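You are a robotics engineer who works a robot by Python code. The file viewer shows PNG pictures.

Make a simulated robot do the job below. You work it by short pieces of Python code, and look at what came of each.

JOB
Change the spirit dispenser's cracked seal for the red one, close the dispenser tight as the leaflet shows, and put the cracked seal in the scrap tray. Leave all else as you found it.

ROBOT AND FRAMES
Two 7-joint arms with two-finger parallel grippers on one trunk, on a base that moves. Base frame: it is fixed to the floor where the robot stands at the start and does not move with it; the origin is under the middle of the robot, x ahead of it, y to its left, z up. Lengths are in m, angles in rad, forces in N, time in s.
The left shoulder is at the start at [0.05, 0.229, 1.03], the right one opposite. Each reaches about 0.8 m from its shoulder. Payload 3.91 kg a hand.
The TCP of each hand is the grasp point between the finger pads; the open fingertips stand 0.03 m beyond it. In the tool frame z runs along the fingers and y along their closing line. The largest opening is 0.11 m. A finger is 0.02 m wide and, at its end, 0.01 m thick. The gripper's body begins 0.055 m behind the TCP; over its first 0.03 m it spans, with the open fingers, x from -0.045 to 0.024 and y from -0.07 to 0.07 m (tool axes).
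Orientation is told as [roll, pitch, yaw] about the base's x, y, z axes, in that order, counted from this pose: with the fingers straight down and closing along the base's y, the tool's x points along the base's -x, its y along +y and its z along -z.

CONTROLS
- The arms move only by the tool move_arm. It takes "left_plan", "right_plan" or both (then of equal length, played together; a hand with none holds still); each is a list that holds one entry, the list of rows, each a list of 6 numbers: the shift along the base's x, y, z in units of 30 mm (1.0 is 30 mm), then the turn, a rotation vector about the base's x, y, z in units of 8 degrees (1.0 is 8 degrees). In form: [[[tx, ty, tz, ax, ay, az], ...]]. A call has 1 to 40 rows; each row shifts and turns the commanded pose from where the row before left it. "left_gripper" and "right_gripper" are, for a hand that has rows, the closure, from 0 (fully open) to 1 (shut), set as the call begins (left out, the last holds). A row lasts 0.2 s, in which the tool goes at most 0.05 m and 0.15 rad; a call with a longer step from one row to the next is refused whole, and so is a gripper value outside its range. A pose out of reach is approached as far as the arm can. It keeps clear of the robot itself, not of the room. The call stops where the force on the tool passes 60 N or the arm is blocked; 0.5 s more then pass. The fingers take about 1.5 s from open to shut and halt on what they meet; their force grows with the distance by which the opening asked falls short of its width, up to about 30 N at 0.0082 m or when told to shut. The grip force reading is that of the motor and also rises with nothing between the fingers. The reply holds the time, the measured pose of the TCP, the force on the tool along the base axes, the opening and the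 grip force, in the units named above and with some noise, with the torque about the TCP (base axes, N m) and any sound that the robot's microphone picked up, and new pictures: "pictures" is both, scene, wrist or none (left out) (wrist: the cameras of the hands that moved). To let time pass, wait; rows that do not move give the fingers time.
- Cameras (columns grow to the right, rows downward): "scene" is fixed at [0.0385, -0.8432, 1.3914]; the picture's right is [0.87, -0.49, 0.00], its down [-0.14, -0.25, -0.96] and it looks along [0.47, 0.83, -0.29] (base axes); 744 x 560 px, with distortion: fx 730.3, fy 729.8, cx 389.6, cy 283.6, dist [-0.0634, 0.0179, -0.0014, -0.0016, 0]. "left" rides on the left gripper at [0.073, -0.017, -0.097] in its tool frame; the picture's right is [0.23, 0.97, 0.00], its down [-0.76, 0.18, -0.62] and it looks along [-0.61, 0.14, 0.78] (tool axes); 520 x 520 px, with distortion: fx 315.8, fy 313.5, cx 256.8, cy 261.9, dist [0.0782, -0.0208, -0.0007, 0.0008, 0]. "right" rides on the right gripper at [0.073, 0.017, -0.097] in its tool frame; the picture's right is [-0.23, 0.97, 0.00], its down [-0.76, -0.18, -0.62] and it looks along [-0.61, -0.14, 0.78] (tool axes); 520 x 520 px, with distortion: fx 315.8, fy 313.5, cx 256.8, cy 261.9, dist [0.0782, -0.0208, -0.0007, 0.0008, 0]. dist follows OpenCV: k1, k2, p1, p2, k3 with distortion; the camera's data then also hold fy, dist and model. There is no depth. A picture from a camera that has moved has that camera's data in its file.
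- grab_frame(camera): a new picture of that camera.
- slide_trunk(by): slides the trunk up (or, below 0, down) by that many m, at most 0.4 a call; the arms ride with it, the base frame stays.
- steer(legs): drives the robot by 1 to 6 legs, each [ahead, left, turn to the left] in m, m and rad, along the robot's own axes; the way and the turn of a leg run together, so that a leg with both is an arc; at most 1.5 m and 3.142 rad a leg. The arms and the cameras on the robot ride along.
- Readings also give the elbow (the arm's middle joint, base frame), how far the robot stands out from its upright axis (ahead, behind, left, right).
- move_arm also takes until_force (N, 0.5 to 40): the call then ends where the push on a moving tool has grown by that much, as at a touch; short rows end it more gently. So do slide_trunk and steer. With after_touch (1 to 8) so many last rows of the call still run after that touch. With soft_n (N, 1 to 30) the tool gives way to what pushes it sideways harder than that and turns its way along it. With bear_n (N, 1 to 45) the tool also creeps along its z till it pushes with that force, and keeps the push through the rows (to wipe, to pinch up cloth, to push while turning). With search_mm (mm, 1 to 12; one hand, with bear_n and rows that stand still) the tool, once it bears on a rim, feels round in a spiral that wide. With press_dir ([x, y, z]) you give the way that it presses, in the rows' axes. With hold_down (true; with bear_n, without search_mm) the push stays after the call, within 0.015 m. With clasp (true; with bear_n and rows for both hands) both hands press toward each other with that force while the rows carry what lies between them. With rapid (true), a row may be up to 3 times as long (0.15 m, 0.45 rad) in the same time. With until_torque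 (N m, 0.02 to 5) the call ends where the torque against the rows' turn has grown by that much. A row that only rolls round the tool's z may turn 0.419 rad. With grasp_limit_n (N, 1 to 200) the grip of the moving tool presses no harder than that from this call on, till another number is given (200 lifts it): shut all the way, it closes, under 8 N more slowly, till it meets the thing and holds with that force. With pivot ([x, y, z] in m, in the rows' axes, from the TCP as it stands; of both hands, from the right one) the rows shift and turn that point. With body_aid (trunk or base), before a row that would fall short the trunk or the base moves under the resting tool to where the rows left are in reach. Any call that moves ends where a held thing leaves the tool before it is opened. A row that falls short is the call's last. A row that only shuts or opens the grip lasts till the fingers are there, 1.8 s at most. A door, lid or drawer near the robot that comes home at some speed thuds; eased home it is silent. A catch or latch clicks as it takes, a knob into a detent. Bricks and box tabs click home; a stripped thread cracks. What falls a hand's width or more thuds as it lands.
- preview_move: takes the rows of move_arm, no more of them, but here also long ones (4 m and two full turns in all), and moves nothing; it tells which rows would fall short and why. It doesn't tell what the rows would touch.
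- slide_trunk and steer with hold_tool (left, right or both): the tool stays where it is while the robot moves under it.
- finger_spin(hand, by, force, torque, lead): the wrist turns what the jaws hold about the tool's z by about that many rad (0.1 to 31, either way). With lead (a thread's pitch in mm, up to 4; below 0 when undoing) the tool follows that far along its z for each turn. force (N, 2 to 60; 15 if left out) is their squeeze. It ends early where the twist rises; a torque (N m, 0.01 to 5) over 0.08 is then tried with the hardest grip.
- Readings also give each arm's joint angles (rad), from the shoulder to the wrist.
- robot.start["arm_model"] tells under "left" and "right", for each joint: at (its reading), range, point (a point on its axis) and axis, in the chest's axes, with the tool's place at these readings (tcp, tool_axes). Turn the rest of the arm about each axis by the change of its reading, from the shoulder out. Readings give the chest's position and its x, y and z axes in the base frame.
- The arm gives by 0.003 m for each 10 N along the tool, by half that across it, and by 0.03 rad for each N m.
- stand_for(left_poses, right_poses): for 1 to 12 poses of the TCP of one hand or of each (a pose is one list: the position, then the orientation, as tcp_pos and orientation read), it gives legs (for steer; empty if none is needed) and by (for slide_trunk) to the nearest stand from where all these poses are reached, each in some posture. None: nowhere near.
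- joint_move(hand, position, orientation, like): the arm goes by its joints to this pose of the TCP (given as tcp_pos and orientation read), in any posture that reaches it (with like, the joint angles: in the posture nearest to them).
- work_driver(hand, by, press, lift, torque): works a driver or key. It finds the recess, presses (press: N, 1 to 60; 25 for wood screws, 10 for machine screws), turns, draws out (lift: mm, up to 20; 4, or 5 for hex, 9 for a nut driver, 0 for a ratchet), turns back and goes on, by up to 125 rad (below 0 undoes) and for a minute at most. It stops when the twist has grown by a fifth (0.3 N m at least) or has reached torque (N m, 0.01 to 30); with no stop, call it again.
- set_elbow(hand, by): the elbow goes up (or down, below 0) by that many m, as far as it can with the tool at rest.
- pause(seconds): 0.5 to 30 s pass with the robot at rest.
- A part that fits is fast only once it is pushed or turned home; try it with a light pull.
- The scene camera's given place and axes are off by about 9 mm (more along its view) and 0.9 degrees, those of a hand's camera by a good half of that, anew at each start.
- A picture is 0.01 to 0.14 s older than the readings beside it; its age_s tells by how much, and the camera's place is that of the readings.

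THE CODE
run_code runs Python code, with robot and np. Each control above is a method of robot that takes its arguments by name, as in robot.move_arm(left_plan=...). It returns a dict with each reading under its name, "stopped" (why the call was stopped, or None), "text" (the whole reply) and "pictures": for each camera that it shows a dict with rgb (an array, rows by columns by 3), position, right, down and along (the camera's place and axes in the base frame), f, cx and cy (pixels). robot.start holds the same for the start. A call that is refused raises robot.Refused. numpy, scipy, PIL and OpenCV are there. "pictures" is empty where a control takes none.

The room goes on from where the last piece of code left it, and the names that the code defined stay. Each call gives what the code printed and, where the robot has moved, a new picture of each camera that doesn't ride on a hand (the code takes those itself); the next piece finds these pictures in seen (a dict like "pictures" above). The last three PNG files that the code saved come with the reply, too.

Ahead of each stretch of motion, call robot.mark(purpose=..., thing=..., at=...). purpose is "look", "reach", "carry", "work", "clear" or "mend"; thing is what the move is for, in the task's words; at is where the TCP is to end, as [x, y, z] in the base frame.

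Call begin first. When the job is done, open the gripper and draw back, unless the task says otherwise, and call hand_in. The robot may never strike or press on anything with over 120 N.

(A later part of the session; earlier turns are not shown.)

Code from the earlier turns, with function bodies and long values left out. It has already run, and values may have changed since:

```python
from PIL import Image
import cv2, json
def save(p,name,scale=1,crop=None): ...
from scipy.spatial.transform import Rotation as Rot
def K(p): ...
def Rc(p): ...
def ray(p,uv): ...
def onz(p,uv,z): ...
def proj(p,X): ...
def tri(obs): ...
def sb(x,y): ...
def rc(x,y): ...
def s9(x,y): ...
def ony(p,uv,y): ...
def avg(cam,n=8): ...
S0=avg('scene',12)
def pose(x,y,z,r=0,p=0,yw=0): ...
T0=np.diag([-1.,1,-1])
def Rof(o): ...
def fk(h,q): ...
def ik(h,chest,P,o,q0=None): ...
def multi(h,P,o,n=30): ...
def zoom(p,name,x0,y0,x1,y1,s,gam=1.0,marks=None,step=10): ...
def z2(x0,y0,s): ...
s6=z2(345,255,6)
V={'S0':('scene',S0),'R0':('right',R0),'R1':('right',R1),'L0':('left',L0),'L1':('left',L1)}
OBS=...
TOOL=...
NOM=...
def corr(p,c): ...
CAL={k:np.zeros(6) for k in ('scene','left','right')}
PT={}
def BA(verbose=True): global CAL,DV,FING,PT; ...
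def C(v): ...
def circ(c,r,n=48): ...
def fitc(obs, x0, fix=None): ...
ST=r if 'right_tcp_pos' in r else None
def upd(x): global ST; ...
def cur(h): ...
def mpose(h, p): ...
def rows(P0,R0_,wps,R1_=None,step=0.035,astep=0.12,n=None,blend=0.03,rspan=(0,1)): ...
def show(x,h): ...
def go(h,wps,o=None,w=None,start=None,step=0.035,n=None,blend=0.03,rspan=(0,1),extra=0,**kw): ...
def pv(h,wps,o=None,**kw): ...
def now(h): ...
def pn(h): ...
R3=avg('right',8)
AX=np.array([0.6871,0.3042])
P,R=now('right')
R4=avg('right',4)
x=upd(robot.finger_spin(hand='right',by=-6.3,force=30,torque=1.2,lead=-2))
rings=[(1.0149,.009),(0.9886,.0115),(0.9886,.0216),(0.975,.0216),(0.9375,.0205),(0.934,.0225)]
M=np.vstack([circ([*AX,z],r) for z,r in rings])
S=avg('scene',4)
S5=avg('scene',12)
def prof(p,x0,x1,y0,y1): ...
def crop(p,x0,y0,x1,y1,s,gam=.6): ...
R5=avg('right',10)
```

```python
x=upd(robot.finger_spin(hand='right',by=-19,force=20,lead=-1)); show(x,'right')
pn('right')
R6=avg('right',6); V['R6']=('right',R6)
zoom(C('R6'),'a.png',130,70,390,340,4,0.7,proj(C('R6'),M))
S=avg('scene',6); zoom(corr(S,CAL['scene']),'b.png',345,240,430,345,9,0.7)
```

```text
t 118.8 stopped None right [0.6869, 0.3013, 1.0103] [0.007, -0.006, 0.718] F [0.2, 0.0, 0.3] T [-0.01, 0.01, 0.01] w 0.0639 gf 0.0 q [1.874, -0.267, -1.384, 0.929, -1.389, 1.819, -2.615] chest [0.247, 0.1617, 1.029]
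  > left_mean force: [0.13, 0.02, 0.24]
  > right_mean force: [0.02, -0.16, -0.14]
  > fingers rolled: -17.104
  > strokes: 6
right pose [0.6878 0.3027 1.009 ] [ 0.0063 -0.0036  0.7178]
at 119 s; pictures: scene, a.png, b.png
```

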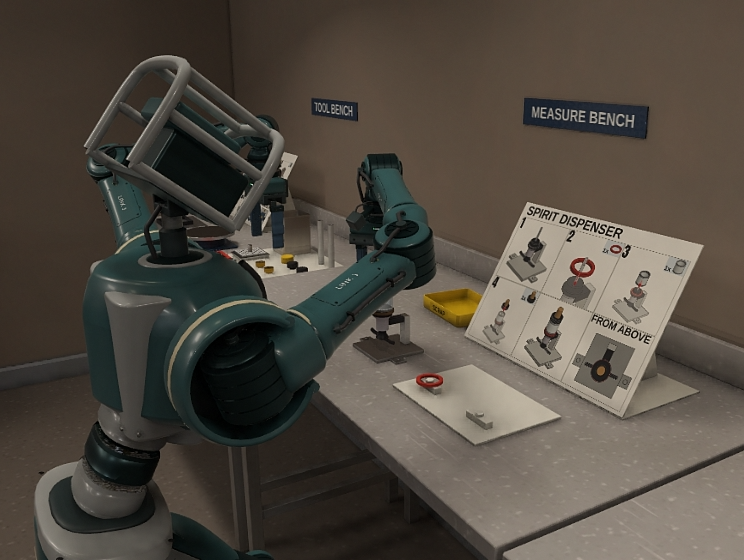

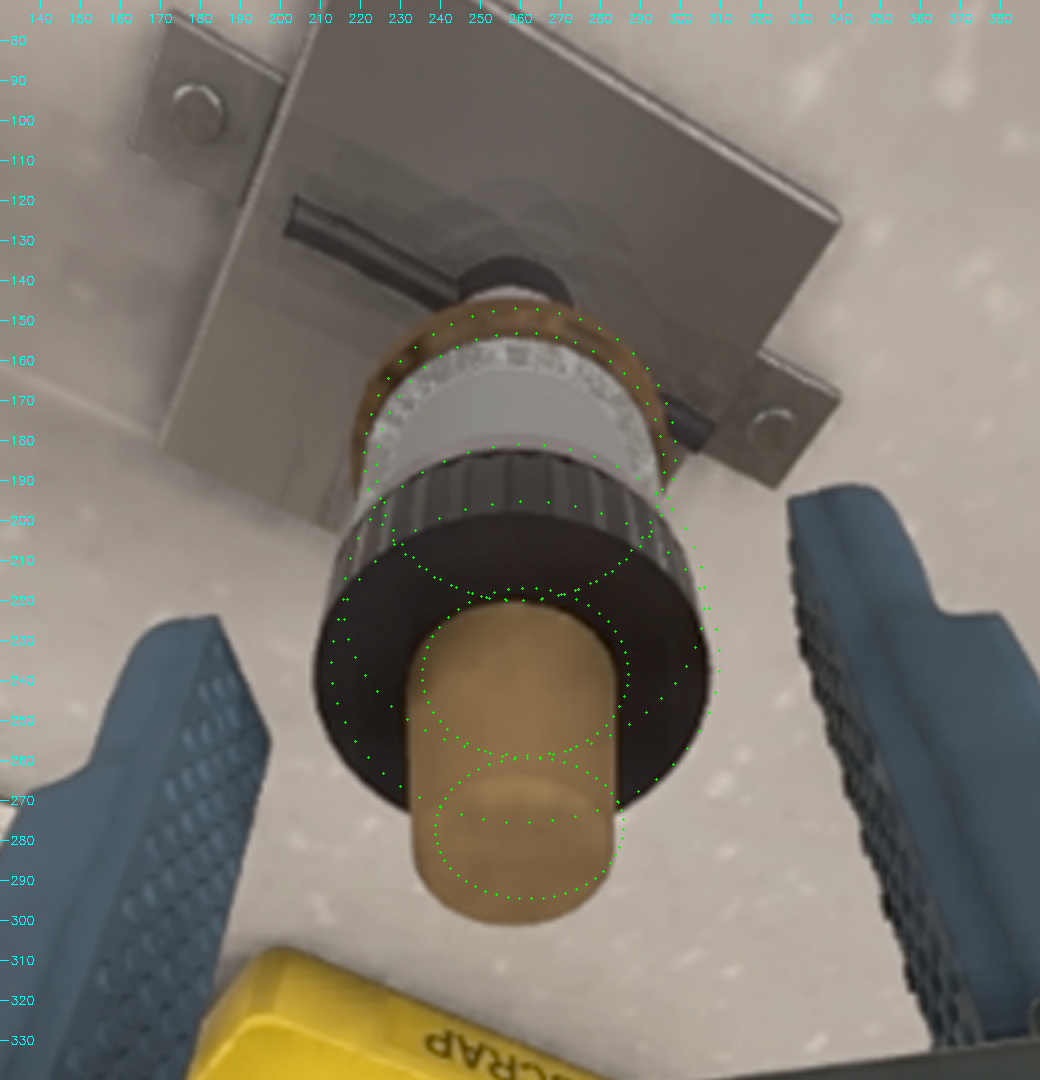

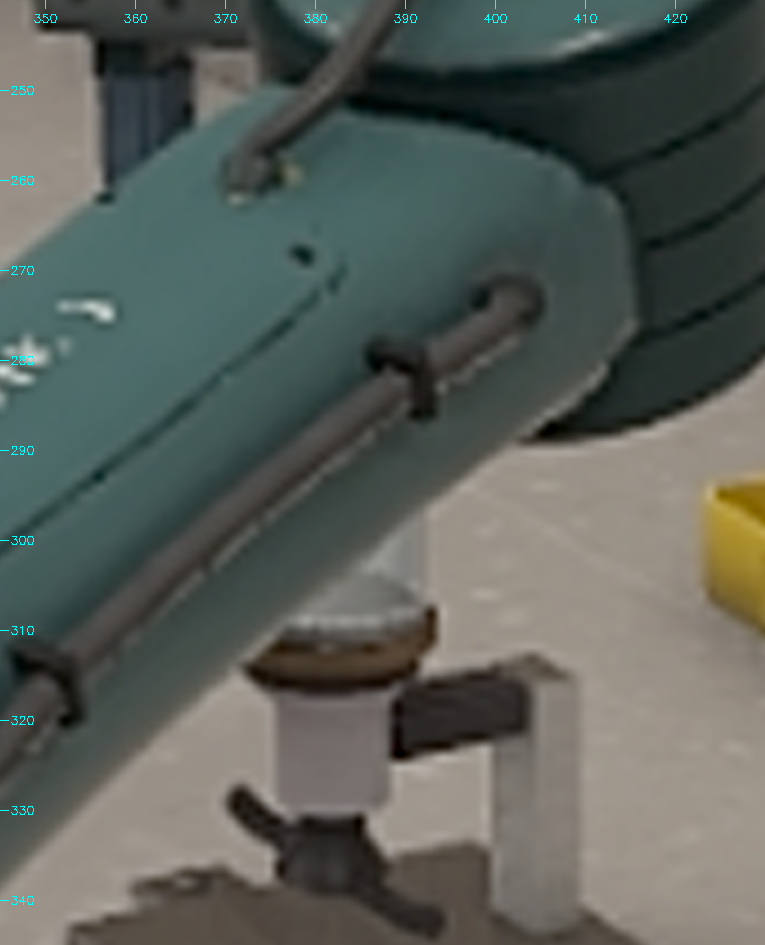

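```python
robot.mark(purpose='work',thing="spirit dispenser's cap",at=[0.687,0.304,1.013])
x=upd(robot.finger_spin(hand='right',by=-19,force=20,lead=-1)); show(x,'right')
pn('right')
R7=avg('right',6); V['R7']=('right',R7)
zoom(C('R7'),'a.png',130,70,390,340,4,0.7,proj(C('R7'),M))
```

```text
t 135.3 stopped it has come off its thread and is still held right [0.6882, 0.3038, 1.0157] [0.009, -0.002, 0.719] F [0.1, 0.2, -0.4] T [0.0, 0.01, -0.01] w 0.0416 gf 17.2 q [1.902, -0.278, -1.41, 0.897, -1.351, 1.812, -2.635] chest [0.247, 0.1617, 1.029]
  > fingers rolled: -3.142
  > strokes: 2
  > stopped: it has come off its thread and is still held
right pose [0.6877 0.3044 1.0135] [0.0101 0.0002 0.7197]
at 135 s; pictures: scene, a.png
```

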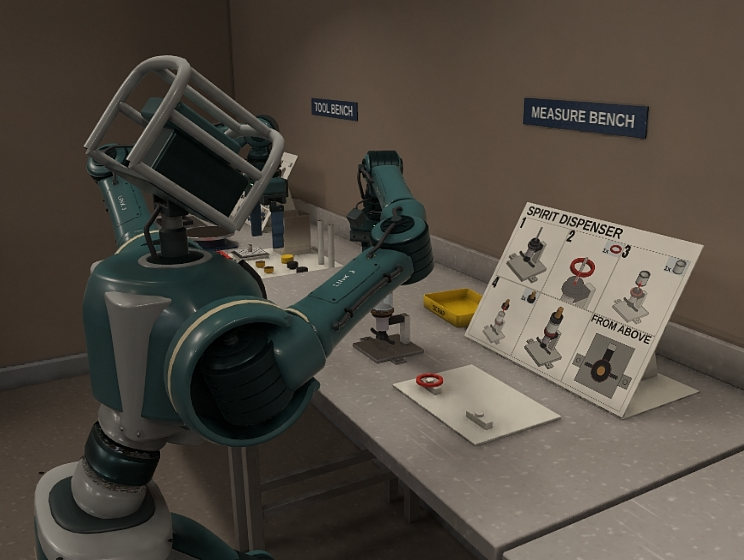

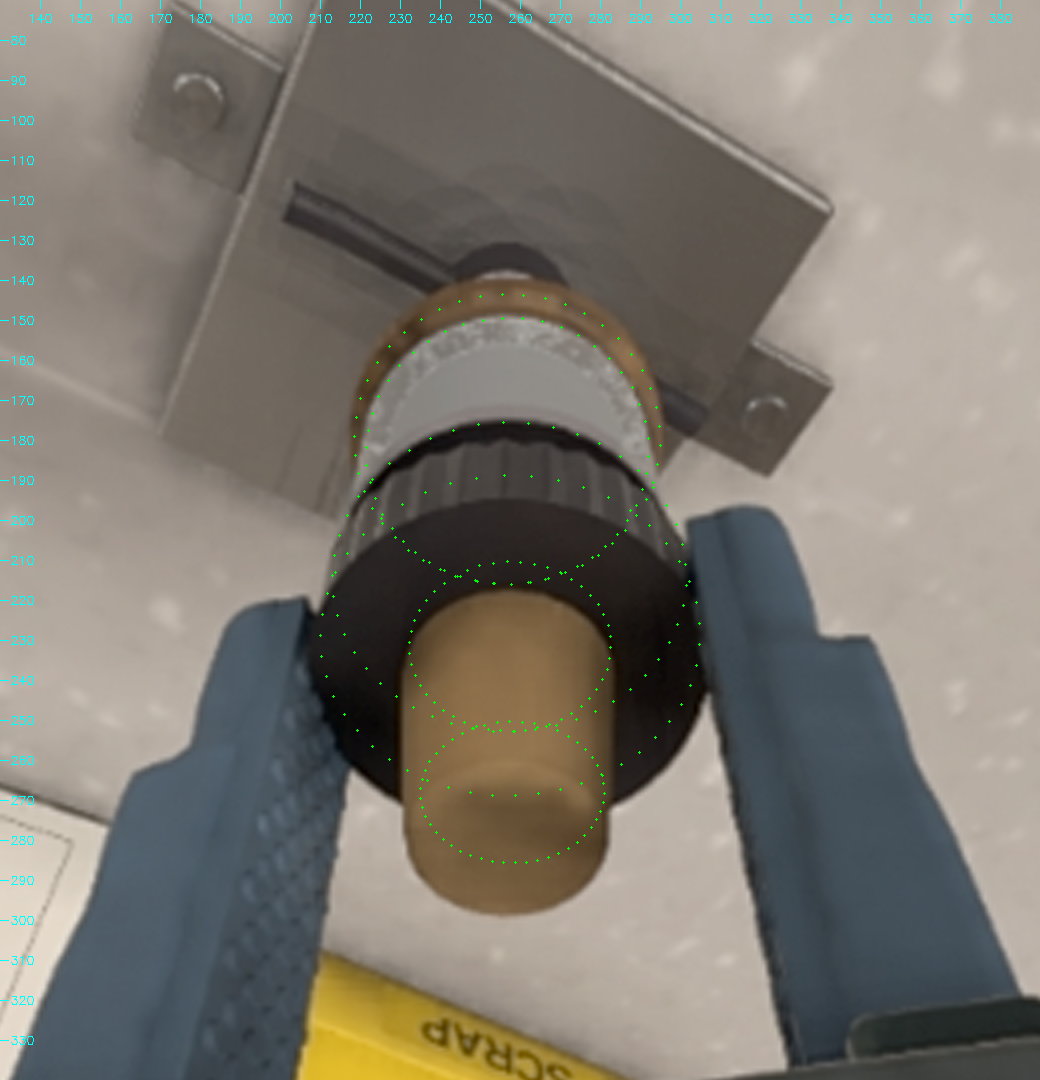

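```python
CAPPOSE=now('right')
ch=np.array(ST['chest position'])
def segd(a,b,c,d):
    t=np.linspace(0,1,40)[:,None]; A=a+(b-a)*t; B=c+(d-c)*t
    return np.linalg.norm(A[:,None]-B[None],axis=2).min()
cam=C('S0')['position']
for P in [(.56,-.08,1.06),(.62,-.10,1.04),(.66,-.12,1.02),(.68,-.12,1.0),(.66,-.15,1.05),(.66,-.08,1.15),(.62,-.05,1.15)]:
    q,e,er,el=ik('right',ch,np.array(P),(0,0,.72),ST['right_joint angles']); p,R,pts=fk('right',q)
    J=[pts[1]+ch,pts[3]+ch,pts[5]+ch,p+ch]
    print(P,q.round(2),el.round(2),[round(min(segd(J[i],J[i+1],cam,np.array(T)) for i in range(3)),3) for T in [(.687,.304,.93),(.687,.304,1.0),(.668,.108,.87),(.74,.1,.87),(.91,.4,.87)]])
```

```text
(0.56, -0.08, 1.06) [ 2.16  1.05 -1.44  2.08 -0.97  1.96 -2.69] [ 0.44 -0.33  1.13] [np.float64(0.052), np.float64(0.077), np.float64(0.024), np.float64(0.023), np.float64(0.017)]
(0.62, -0.1, 1.04) [ 2.02  1.02 -1.44  1.92 -1.15  1.96 -2.86] [ 0.46 -0.32  1.11] [np.float64(0.061), np.float64(0.097), np.float64(0.019), np.float64(0.013), np.float64(0.042)]
(0.66, -0.12, 1.02) [ 1.89  1.01 -1.39  1.82 -1.28  1.96 -2.95] [ 0.47 -0.32  1.09] [np.float64(0.07), np.float64(0.108), np.float64(0.006), np.float64(0.007), np.float64(0.061)]
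(0.68, -0.12, 1.0) [ 1.77  0.98 -1.31  1.78 -1.37  1.96 -2.95] [ 0.48 -0.31  1.07] [np.float64(0.079), np.float64(0.117), np.float64(0.014), np.float64(0.019), np.float64(0.073)]
(0.66, -0.15, 1.05) [ 2.07  1.05 -1.53  1.77 -1.25  1.96 -2.95] [ 0.45 -0.33  1.11] [np.float64(0.062), np.float64(0.098), np.float64(0.014), np.float64(0.009), np.float64(0.049)]
(0.66, -0.08, 1.15) [ 2.4   0.77 -1.73  1.53 -1.    1.96 -2.95] [ 0.46 -0.27  1.2 ] [np.float64(0.01), np.float64(0.026), np.float64(0.094), np.float64(0.104), np.float64(0.038)]
(0.62, -0.05, 1.15) [ 2.47  0.75 -1.76  1.62 -0.87  1.96 -2.91] [ 0.45 -0.26  1.22] [np.float64(0.021), np.float64(0.015), np.float64(0.105), np.float64(0.118), np.float64(0.052)]
at 135 s; pictures: none, as the robot has not moved
```

```python
PARK=(0.66,-0.10,1.03)
P,R=now('right')
robot.mark(purpose='carry',thing="spirit dispenser's cap",at=list(PARK))
rw=rows(P,R,[P+[0,0,.028]],None,n=4)
rw2=rows(P+[0,0,.028],R,[P+[-.002,-.02,.05],(.67,.1,1.06),PARK],Rof((0,0,0.2)),blend=.05,rspan=(0.05,1))
print(robot.preview_move(right_plan=[rw+rw2])['text'],len(rw+rw2))
x=upd(robot.move_arm(right_plan=[rw+rw2])); show(x,'right')
S=avg('scene',10); zoom(corr(S,CAL['scene']),'b.png',345,260,430,365,9,0.7)
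R8=avg('right',4); save(R8,'a.png',2)
```

```text
every row is in reach 20
t 139.7 stopped None right [0.6614, -0.1018, 1.0314] [-0.002, -0.006, 0.197] F [0.4, -0.1, 0.4] T [-0.01, -0.02, 0.02] w 0.0417 gf 29.3 q [2.082, 0.96, -1.609, 1.794, -1.196, 1.868, -2.457] chest [0.2462, 0.1612, 1.0313]
  > right joints allow a turn about the tool's z of: [5.76, -0.524]
at 140 s; pictures: scene, b.png, a.png
```

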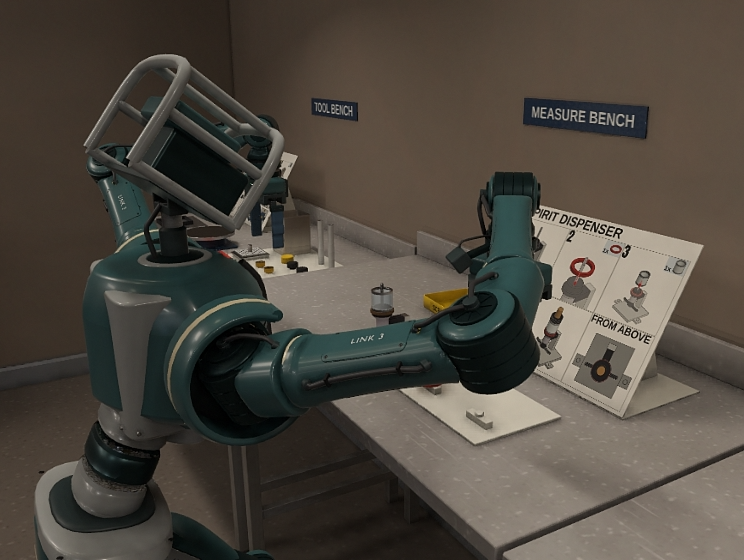

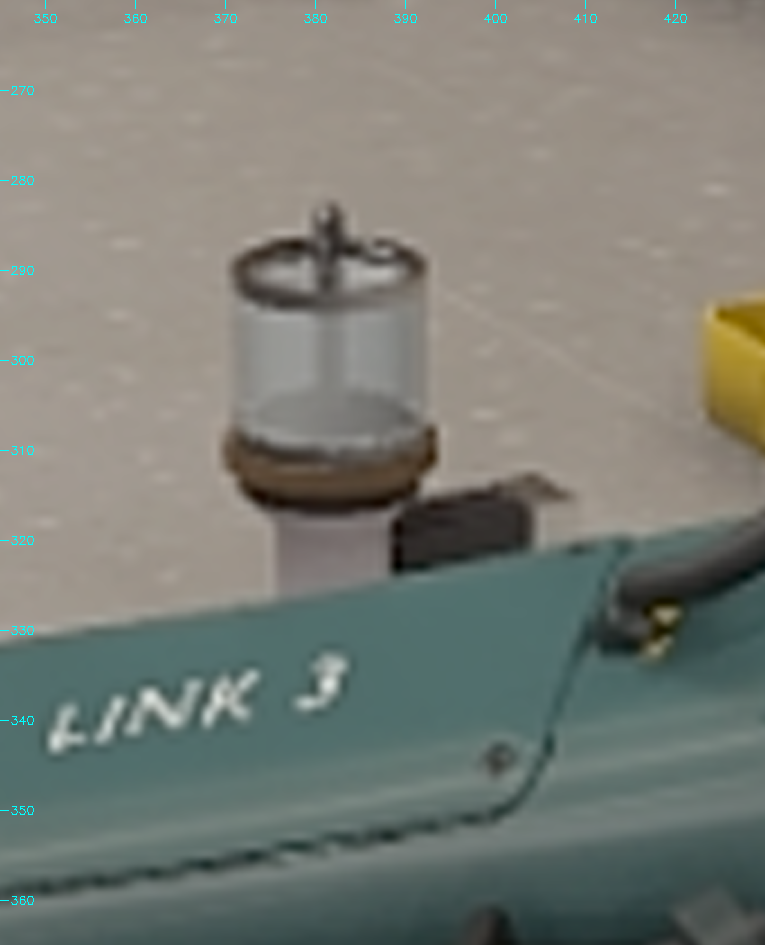

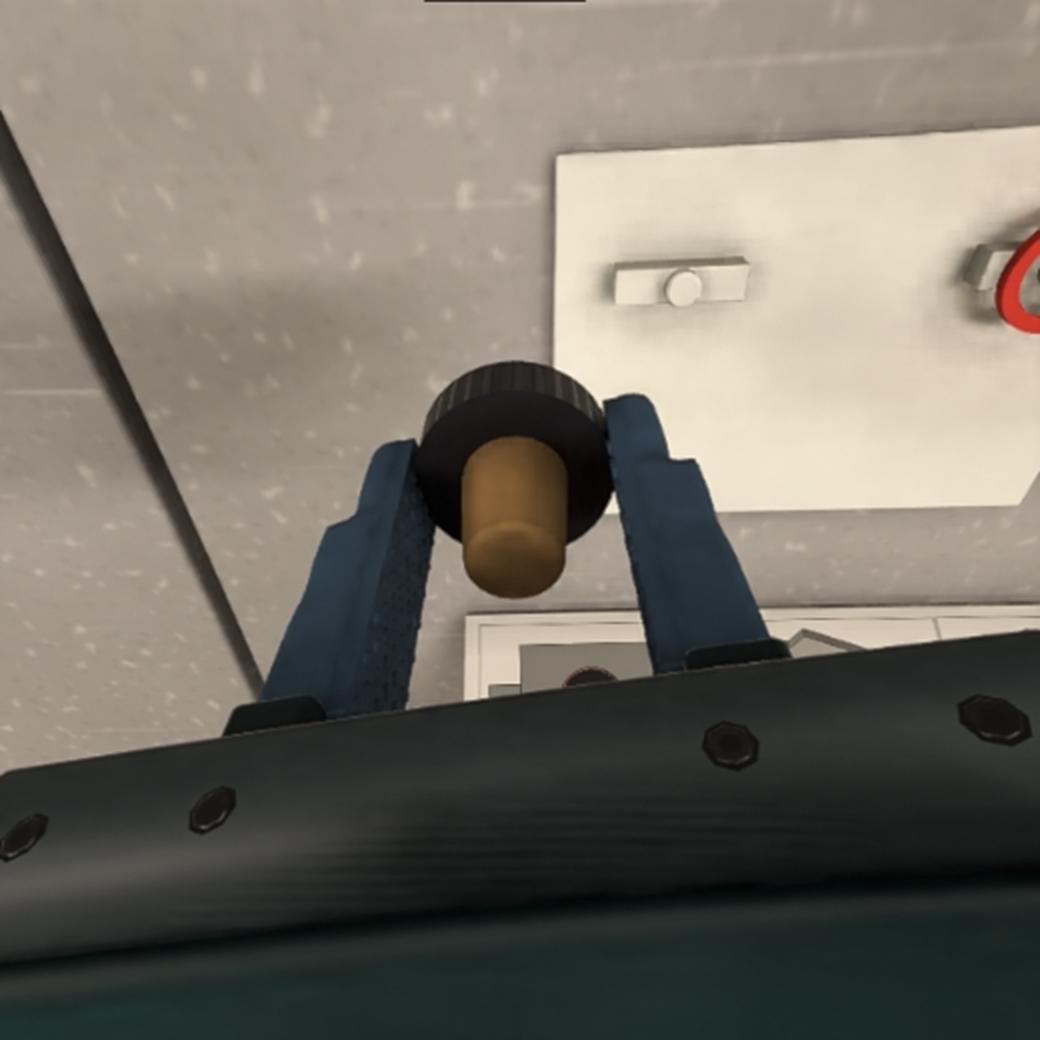

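```python
ch=np.array(ST['chest position']); qL=np.array(ST['left_joint angles'])
PRE=np.array([.665,.335,1.085])
qg,e,er,el=ik('left',ch,PRE,(0,0,0),[2.3,0.7,-1.8,1.7,2.2,-1.7,1.1]); print(qg,e,er,el)
for t in np.linspace(0,1,11):
    p,R,pts=fk('left',qL+(qg-qL)*t); print((p+ch).round(3),Rot.from_matrix(R@T0).as_euler('xyz').round(2),(pts[3]+ch).round(2))
for P,o in [((.687,.304,.975),(0,0,0)),((.74,.11,.89),(0,0,0)),((.668,.108,.895),(0,0,0)),((.668,.108,.895),(0,0,-1.57)),((.668,.108,.895),(0,0,1.57)),((.687,.304,.96),(0,0,-.9)),((.91,.39,.895),(0,-.2,0)),((.91,.39,.895),(0,-.35,0))]:
    q,e,er,el=ik('left',ch,np.array(P),o,qg); print(P,o,q.round(2),round(e,4),round(er,3),el.round(2))
print(robot.preview_move(left_plan=[rows(*now('left'),[PRE,(.687,.304,.98)],Rof((0,0,0)))])['text'])
# tray
for n,s_,r_ in [('FR',s6(672,366),(640/2,603/2)),('FL',s6(478,236),(927/2,583/2))]:
    print(n,tri([(C('S0'),s_),(C('R2'),r_)]))
print(onz(C('S0'),s6(738,200),.882), onz(C('R1'),(399,299),.882))
```

```text
[ 2.3165  0.6647 -1.7946  1.6393  2.1674 -1.7802  0.9719] 7.261633340944572e-08 1.6612671893967648e-06 [0.4873 0.5661 1.2016]
[0.544 0.523 1.07 ] [0. 0. 0.] [0.29 0.66 1.19]
[0.543 0.546 1.058] [-0.17 -0.02  0.12] [0.27 0.68 1.14]
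[0.55  0.554 1.041] [-0.34 -0.01  0.19] [0.27 0.69 1.1 ]
[0.567 0.546 1.026] [-0.47  0.02  0.19] [0.29 0.7  1.06]
[0.589 0.523 1.016] [-0.57  0.05  0.15] [0.33 0.7  1.03]
[0.612 0.489 1.015] [-0.61  0.08  0.08] [0.37 0.69 1.02]
[0.631 0.449 1.022] [-0.59  0.1   0.  ] [0.42 0.68 1.03]
[0.645 0.408 1.033] [-0.51  0.1  -0.06] [0.45 0.66 1.06]
[0.654 0.373 1.048] [-0.38  0.1  -0.08] [0.48 0.63 1.1 ]
[0.66  0.347 1.064] [-0.2   0.07 -0.06] [0.49 0.6  1.15]
[0.665 0.335 1.085] [-0. -0.  0.] [0.49 0.57 1.2 ]
(0.687, 0.304, 0.975) (0, 0, 0) [ 2.14  0.62 -1.88  1.75  2.02 -1.54  1.05] 0.0 0.0 [0.52 0.56 1.17]
(0.74, 0.11, 0.89) (0, 0, 0) [ 1.89 -0.01 -1.9   1.19  2.   -1.4   1.11] 0.0 0.0 [0.59 0.37 1.12]
(0.668, 0.108, 0.895) (0, 0, 0) [ 1.97  0.06 -1.88  1.52  2.   -1.34  1.34] 0.0 0.0 [0.58 0.39 1.15]
(0.668, 0.108, 0.895) (0, 0, -1.57) [ 1.87  0.09 -1.75  1.52  1.88 -1.44 -0.19] 0.0 0.0 [0.59 0.4  1.12]
(0.668, 0.108, 0.895) (0, 0, 1.57) [ 2.2  -0.05 -2.16  1.52  2.33 -1.11  2.76] 0.0 0.0 [0.55 0.36 1.21]
(0.687, 0.304, 0.96) (0, 0, -0.9) [ 2.04  0.64 -1.8   1.77  1.95 -1.56  0.18] 0.0 0.0 [0.53 0.56 1.14]
(0.91, 0.39, 0.895) (0, -0.2, 0) [ 1.81  0.36 -1.97  0.79  1.87 -1.32  0.39] 0.0 0.0 [0.59 0.48 1.09]
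(0.91, 0.39, 0.895) (0, -0.35, 0) [ 1.85  0.47 -1.99  1.03  1.76 -1.15  0.54] 0.0 0.0 [0.57 0.51 1.1 ]
every row is in reach
FR (array([0.8831, 0.3312, 0.8773]), [0.0013, 0.0013])
FL (array([0.9007, 0.4849, 0.8784]), [0.0006, 0.0006])
[1.004  0.4613 0.882 ] [0.9945 0.3235 0.882 ]
at 140 s; pictures: scene
```

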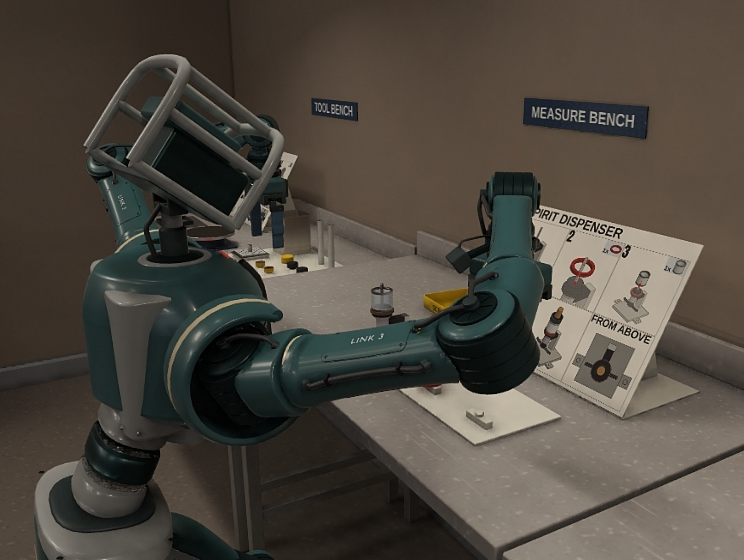

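```python
robot.mark(purpose='reach',thing="dispenser's glass",at=[0.687,0.304,0.978])
try:
    x=upd(robot.joint_move(hand='left',position=PRE.tolist(),orientation=[0,0,0],like=qg.tolist())); show(x,'left')
    pn('left')
    L2=avg('left',8); V['L2']=('left',L2)
    save(L2,'a.png',2)
    rings=[(.987,.003),(0.975,.0205),(0.9375,.0205),(0.934,.0225)]
    M=np.vstack([circ([*AX,z],r) for z,r in rings]+[np.array(list(PT.values()))])
    c=proj(C('L2'),[*AX,.93])[0].astype(int); print(c)
    zoom(C('L2'),'b.png',c[0]-100,c[1]-100,c[0]+100,c[1]+80,6,0.7,proj(C('L2'),M))
except robot.Refused as e: print(e)
```

```text
t 144.1 stopped None left [0.6638, 0.3347, 1.0844] [-0.003, -0.002, 0.001] F [-0.1, -0.3, -0.2] T [-0.02, 0.0, -0.03] w 0.1101 gf 0.1 q [2.267, 0.675, -1.719, 1.641, 2.136, -1.817, 1.0] chest [0.2466, 0.1614, 1.0297]
left pose [0.666  0.3343 1.0847] [-0.0043 -0.0006  0.0024]
[209 150]
at 144 s; pictures: scene, a.png, b.png
```

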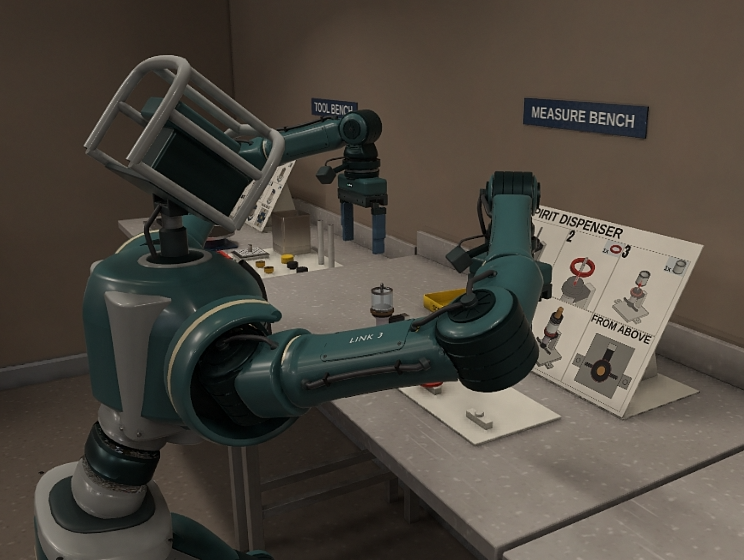

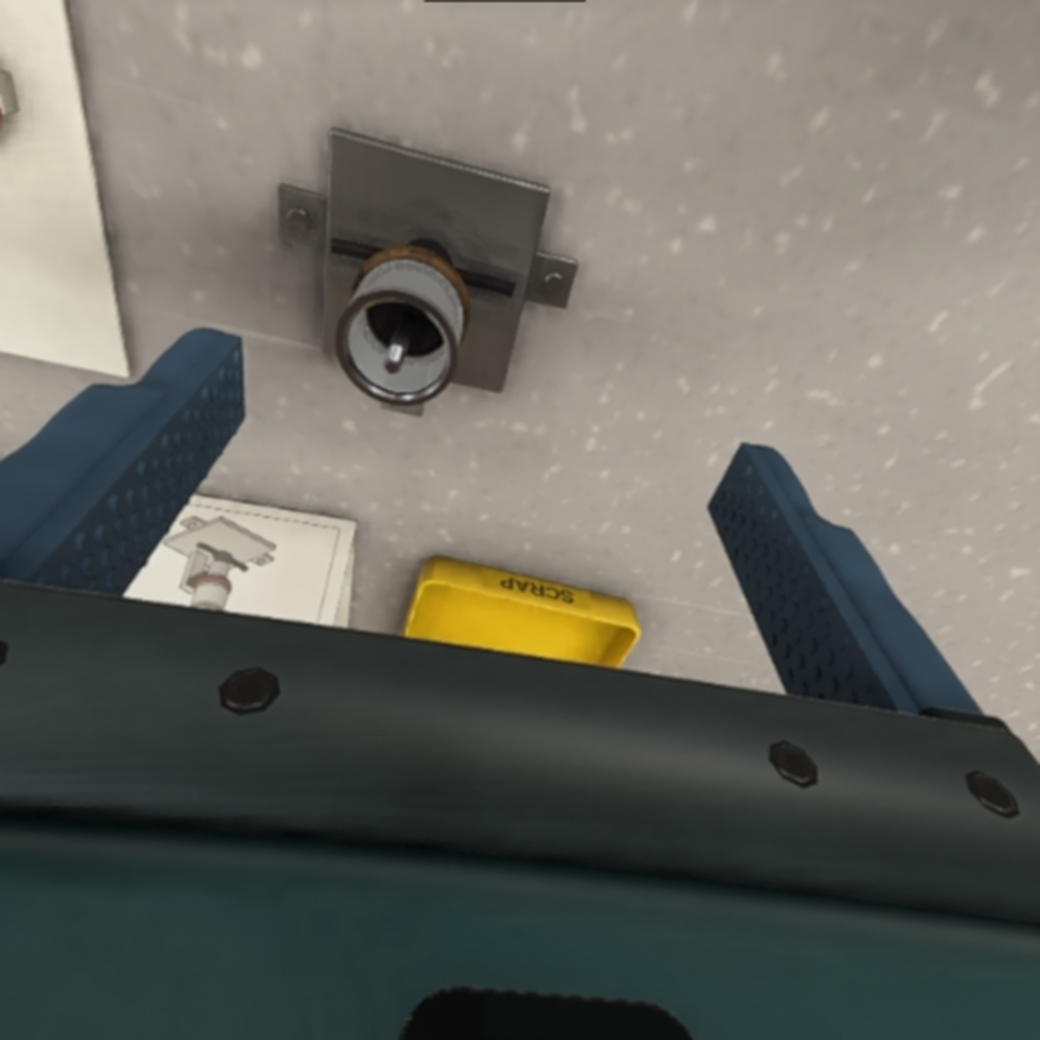

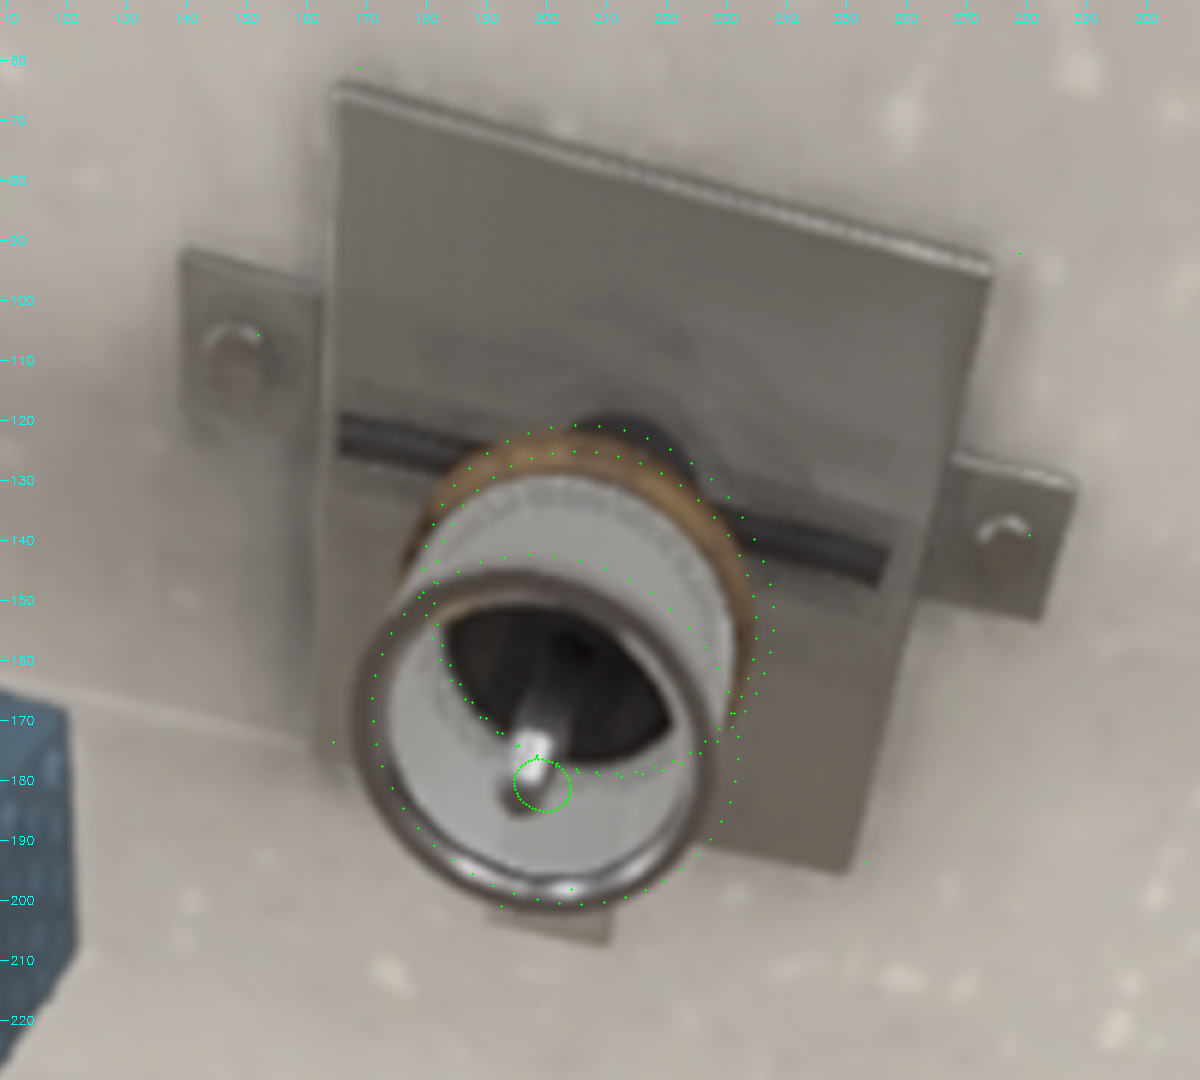

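```python
l2=z2(109,50,6)
OBS['plFR']['L2']=l2(335,92); OBS['plFL']['L2']=l2(995,267); OBS['plBL']['L2']=l2(850,875)
OBS['scrR']['L2']=l2(236,351); OBS['scrL']['L2']=l2(1003,545)
OBS['matBL']['L2']=(129.5/2-.25,377.5/2-.25); OBS['leafL']['L2']=(356/2-.25,521/2-.25)
OBS['plFL']['L1']=(135/2-.25,353/2-.25)
a6=z2(130,70,4)
for v,pts in {'R6':{'plFL':(842,220),'plBR':(160,446),'scrR':(199,115),'scrL':(773,428)},'R7':{'plFL':(834,209),'plBR':(161,436),'scrR':(199,102),'scrL':(767,416)},'R5':{'plFR':(198,355),'plBL':(937,284),'matBL':(469,937)}}.items():
    for n,uv in pts.items(): OBS[n][v]=a6(*uv)
V['R8']=('right',R8)
OBS['matFR']['R8']=(556.5/2-.25,155/2-.25); OBS['peg2']['R8']=(683/2-.25,288/2-.25); OBS['matBL']['R8']=(1020/2-.25,505/2-.25)
BA(); print(DV)
print(fitc([(C('L2'),[l2(*u) for u in [(352,715),(380,630),(440,585),(515,570),(610,595),(680,660),(712,760),(690,850),(630,897),(555,912),(460,890),(385,820)]])],[.687,.304,.975,.0205],fix={2:.975}))
```

```text
cost 51.48409971714674 fing [-0.0004  0.0009  0.0001]
{'scene': array([ 0.0061, -0.0028,  0.0007, -0.0056,  0.0043,  0.0042]), 'left': array([0.0029, 0.0021, 0.0008, 0.0071, 0.0048, 0.0048]), 'right': array([ 0.0001, -0.0033, -0.0017,  0.0063, -0.0036, -0.0049])}
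matFR [ 0.6229 -0.0862  0.8528]
matBR [ 0.7922 -0.0861  0.8529]
matBL [0.7918 0.1538 0.8529]
matFL [0.6227 0.153  0.8528]
peg2 [ 0.6668 -0.0367  0.8703]
peg1 [0.6672 0.1034 0.8706]
red [0.6676 0.1066 0.8686]
plFR [0.6487 0.2545 0.8539]
plFL [0.6485 0.3529 0.8536]
plBR [0.7513 0.2548 0.8538]
cork [0.6872 0.3036 1.0137]
post [0.7381 0.3034 0.9135]
leafL [0.8648 0.2807 0.853 ]
scrR [0.6868 0.2416 0.8569]
scrL [0.6873 0.3655 0.8545]
plBL [0.7523 0.353  0.8538]
S0 {'matFR': [0.2, -0.0], 'matBR': [-0.0, -0.0], 'matBL': [-0.0, 0.2], 'matFL': [0.2, -0.4], 'peg2': [0.0, -0.3], 'peg1': [0.0, 0.6], 'red': [-0.3, 0.1], 'plFR': [-0.1, -0.1], 'plFL': [0.1, -0.2], 'plBR': [0.0, 0.2], 'cork': [0.3, -0.1], 'post': [-0.9, 0.2], 'leafL': [0.3, -0.1]}
R0 {'matFR': [-0.1, 0.1], 'matBR': [-0.2, -0.2], 'matBL': [0.2, 0.1], 'peg2': [0.0, -0.1], 'peg1': [0.0, -0.1], 'red': [-0.1, 0.2]}
R1 {'matFR': [-0.0, -0.1], 'matBR': [0.1, 0.1], 'matBL': [0.5, 0.2], 'matFL': [-0.2, -0.1], 'peg2': [-0.3, -0.0], 'peg1': [0.1, 0.3], 'red': [0.0, 0.1], 'plFR': [-0.2, -0.5], 'plFL': [-0.3, -0.3], 'plBR': [-0.0, -0.2], 'cork': [0.1, 0.3], 'post': [-0.1, 0.3], 'leafL': [0.2, -0.1], 'scrR': [0.2, -0.0], 'scrL': [-0.2, 0.2]}
L1 {'plFL': [-0.2, 0.4]}
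R2 {'matBL': [0.2, -0.3], 'matFL': [0.1, -0.0], 'peg1': [-0.0, -0.2], 'plFR': [-0.4, 0.2], 'plFL': [0.1, -0.1], 'cork': [0.0, 0.1], 'leafL': [-0.3, 0.1], 'scrR': [0.0, 0.3], 'scrL': [-0.6, -0.6], 'plBL': [0.3, 0.1]}
R3 {'matBL': [-0.1, 0.5], 'plFR': [0.6, 0.0], 'cork': [-0.2, -0.2], 'plBL': [0.0, -0.1]}
R5 {'matBL': [0.2, -0.2], 'plFR': [0.7, 0.3], 'plBL': [-0.2, 0.0]}
R6 {'plFL': [0.1, 0.0], 'plBR': [0.1, 0.4], 'scrR': [-0.0, -0.6], 'scrL': [0.1, 0.2]}
R7 {'plFL': [-0.0, 0.1], 'plBR': [-0.2, -0.2], 'scrR': [-0.0, -0.0], 'scrL': [-0.1, 0.3]}
L2 {'matBL': [-0.3, -0.1], 'plFR': [0.3, -0.8], 'plFL': [-0.1, 0.0], 'leafL': [0.3, -0.0], 'scrR': [0.2, 0.3], 'scrL': [0.4, 0.0], 'plBL': [-0.2, 0.0]}
R8 {'matFR': [0.1, 0.0], 'matBL': [-0.2, -0.1], 'peg2': [0.1, 0.1]}
right [[-0.5, 0.4], [0.0, 0.4], [0.6, -0.1], [-0.3, -1.0], [0.1, -0.3], [0.4, 0.5], [-0.1, 0.0]]
left [[0.0, 0.2], [0.1, 0.4], [-0.8, -0.3], [-0.1, -0.2]]
{'R0': array([-0.0001,  0.    , -0.    ,  0.    , -0.0004,  0.0002]), 'R1': array([-0.0001,  0.0001, -0.0001,  0.0004, -0.0006, -0.0007]), 'L0': array([ 0.,  0., -0., -0.,  0., -0.]), 'L1': array([-0.0002,  0.0004, -0.    , -0.001 , -0.0007, -0.0008]), 'R2': array([-0.0007, -0.0004, -0.0001,  0.0018, -0.0012, -0.0005]), 'R3': array([ 0.    , -0.0003,  0.0001, -0.0005,  0.0009,  0.0005]), 'R5': array([ 0.0007,  0.0002,  0.0004, -0.0005,  0.0018,  0.0001]), 'R6': array([ 0.0004, -0.    , -0.0002,  0.0001,  0.0007,  0.0005]), 'R7': array([-0.0004,  0.0003,  0.0001, -0.0008, -0.0012,  0.0001]), 'L2': array([ 0.001 , -0.0005, -0.0002,  0.0017,  0.0017,  0.0015]), 'R8': array([ 0.0001,  0.0001,  0.0001, -0.0001, -0.0002,  0.0001])}
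(array([0.6869, 0.3035, 0.975 , 0.0202]), np.float64(0.21))
at 144 s; pictures: none, as the robot has not moved
```

```python
AX=np.array([0.687,0.3035])
x=go('left',[(*AX,1.035),(*AX,0.980)],(0,0,0),w=0.064,start=now('left'),step=.025)
pn('left')
L3=avg('left',8); V['L3']=('left',L3)
rings=[(.987,.003),(0.975,.0202),(0.9375,.0202),(0.933,.0225)]
M=np.vstack([circ([*AX,z],r) for z,r in rings]+[np.array(list(PT.values()))])
zoom(C('L3'),'a.png',130,70,390,340,4.5,0.7,proj(C('L3'),M))
S=avg('scene',6); zoom(corr(S,CAL['scene']),'b.png',345,250,430,335,9,0.7)
```

```text
t 145.6 stopped None left [0.6873, 0.3036, 0.9784] [0.004, 0.001, -0.002] F [-0.3, -0.4, 0.2] T [-0.02, -0.04, 0.0] w 0.0637 gf 0.1 q [2.093, 0.632, -1.805, 1.747, 1.993, -1.588, 1.07] chest [0.2468, 0.1615, 1.0294]
  > left joints allow a turn about the tool's z of: [4.189, -2.269]
left pose [0.6863 0.304  0.9788] [ 0.0046  0.0003 -0.0019]
at 146 s; pictures: scene, a.png, b.png
```

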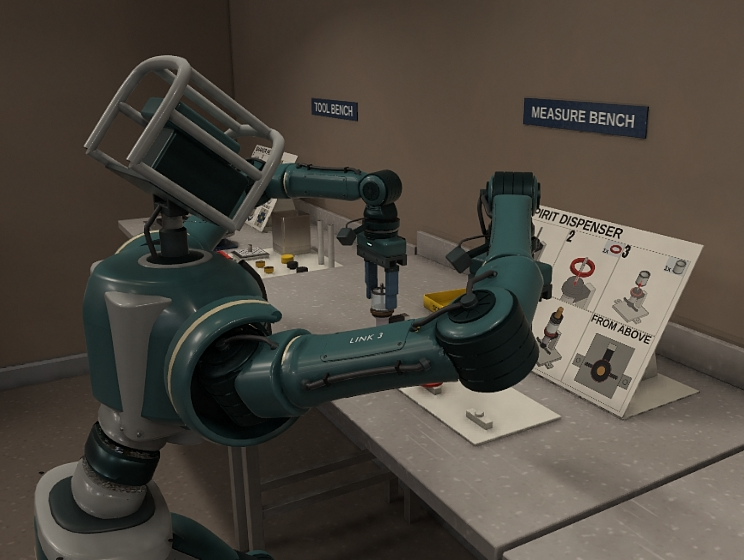

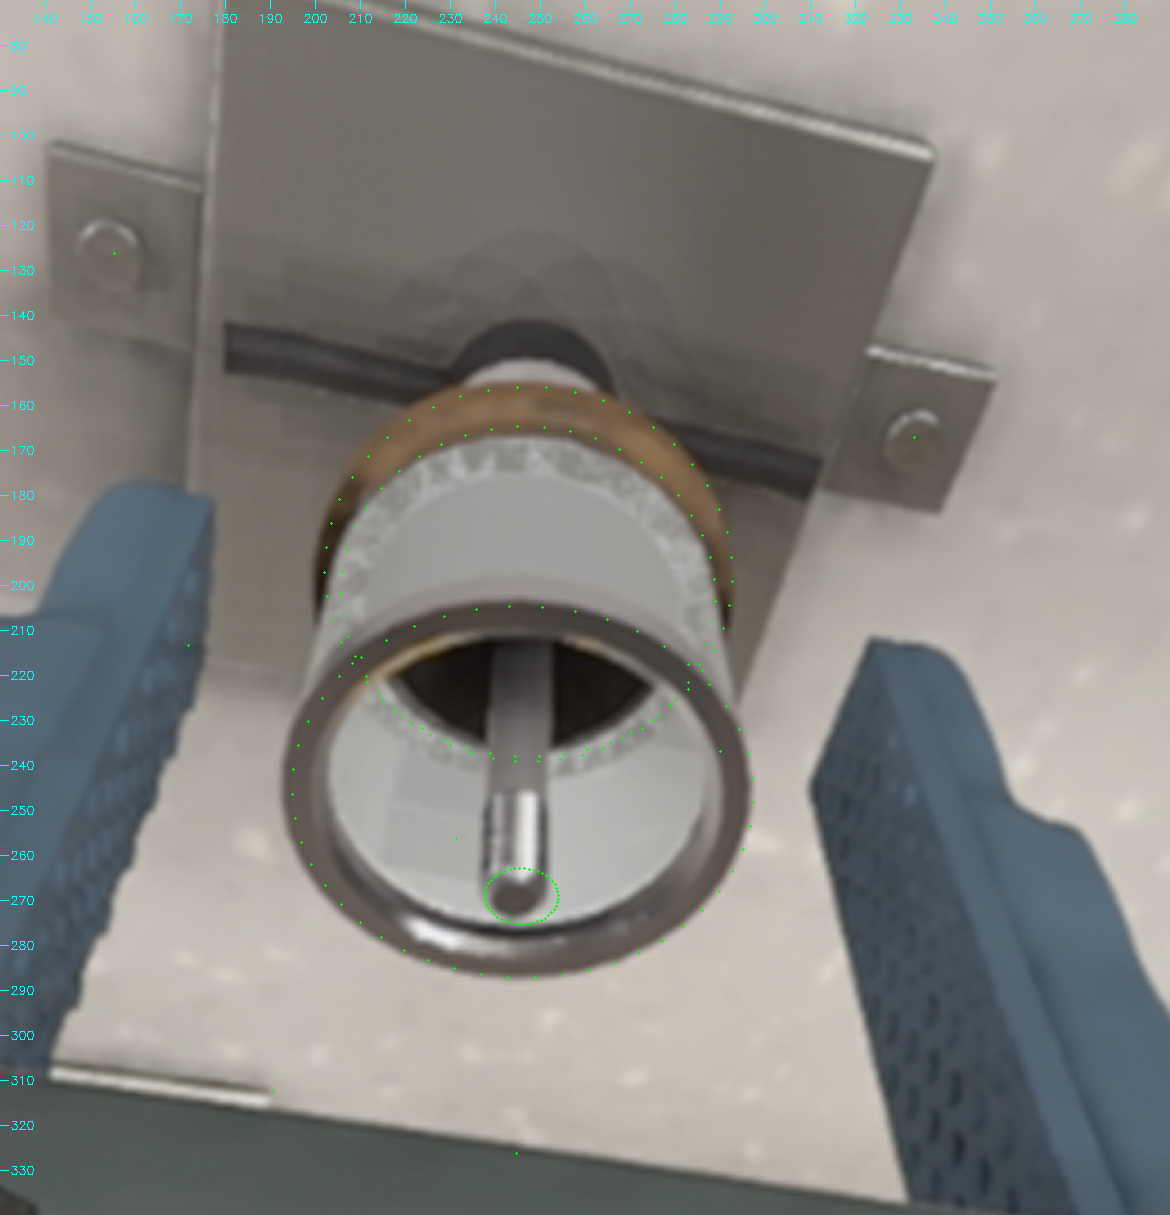

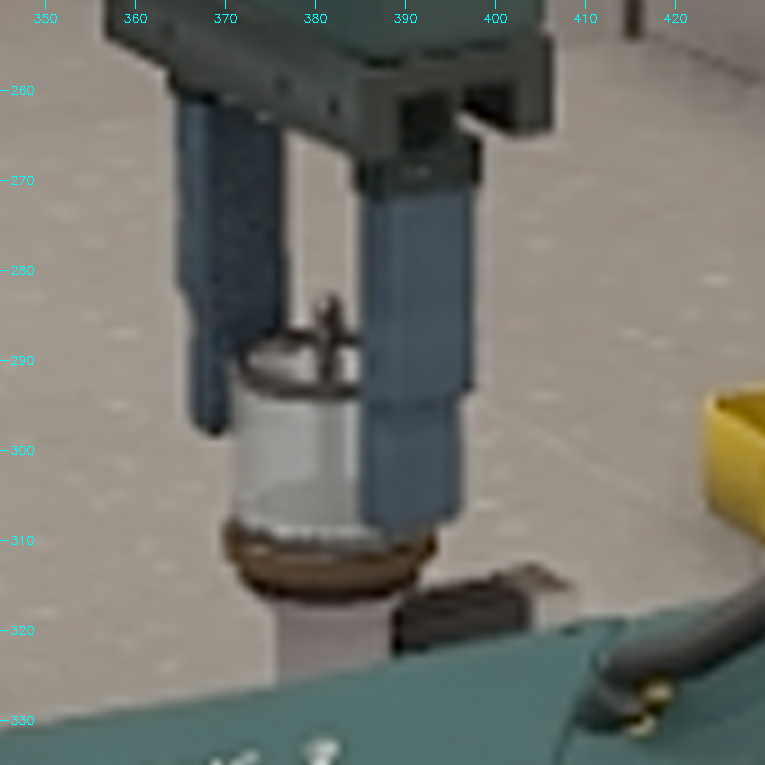

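```python
l3=z2(130,70,4.5)
OBS['plFL']['L3']=l3(936,153); OBS['scrR']['L3']=l3(111,253); OBS['scrL']['L3']=l3(914,442)
OBS['rod']={'L3':l3(515,897),'L2':l2(521,797),'S0':(345+329/9,260+207/9)}
TOOL['left']+=[((.01,-.032,.03),l3(214,498)),((.01,.032,.03),l3(870,636)),((-.01,.032,.03),l3(809,787))]
BA(False); print(CAL,FING,PT['rod'],DV['L3'],DV['L2'])
def TC(h): return corr(NOM[h],CAL[h])
gl=[l3(*u) for u in [(282,770),(310,690),(390,628),(515,600),(640,630),(722,700),(750,790),(720,880),(640,950),(515,977),(390,945),(310,868)]]
g=fitc([(C('L3'),gl),(C('L2'),[l2(*u) for u in [(352,715),(380,630),(440,585),(515,570),(610,595),(680,660),(712,760),(690,850),(630,897),(555,912),(460,890),(385,820)]])],[.687,.304,.975,.0205]); print(g)
print('tool',fitc([(TC('left'),gl)],[0,0,.004,.0205],fix={3:g[0][3]}))
print('tool r=.0205',fitc([(TC('left'),gl)],[0,0,.004,.0205],fix={3:.0205}))
```

```text
{'scene': array([ 0.0062, -0.003 ,  0.001 , -0.0056,  0.0044,  0.005 ]), 'left': array([0.0032, 0.0021, 0.0011, 0.0068, 0.0037, 0.0036]), 'right': array([ 0.0001, -0.0033, -0.0017,  0.006 , -0.0037, -0.0046])} [-0.0004  0.0008  0.0001] [0.6875 0.3034 0.9859] [ 0.0002 -0.0003  0.0002  0.0002  0.0002 -0.0005] [ 0.0009 -0.0004 -0.0003  0.0017  0.0017  0.0021]
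(array([0.6878, 0.3033, 0.973 , 0.0206]), np.float64(0.4))
tool (array([-0.0013, -0.0009,  0.005 ,  0.0206]), np.float64(0.31))
tool r=.0205 (array([-0.0009, -0.001 ,  0.0044,  0.0205]), np.float64(0.31))
at 146 s; pictures: none, as the robot has not moved
```

```python
P,R=now('left')
x=go('left',[P+[.001,-.0009,0]],None,w=0.0,start=(P,R),n=2,extra=4,grasp_limit_n=14)
GLPOSE=pn('left')
L4=avg('left',6); V['L4']=('left',L4); zoom(L4,'a.png',130,70,390,340,4.5,0.7)
```

```text
t 148.6 stopped None left [0.6855, 0.3037, 0.9792] [0.004, 0.001, -0.002] F [0.8, -0.1, 0.3] T [0.0, 0.0, 0.0] w 0.0409 gf 15.0 q [2.094, 0.63, -1.803, 1.744, 1.995, -1.59, 1.068] chest [0.2468, 0.1615, 1.0294]
  > left_mean force: [0.03, -0.39, 0.24]
  > right_mean force: [0.09, -0.32, 0.08]
  > left joints allow a turn about the tool's z of: [4.189, -2.269]
left pose [0.6867 0.3032 0.9795] [ 0.0035  0.0011 -0.0006]
at 149 s; pictures: scene, a.png
```

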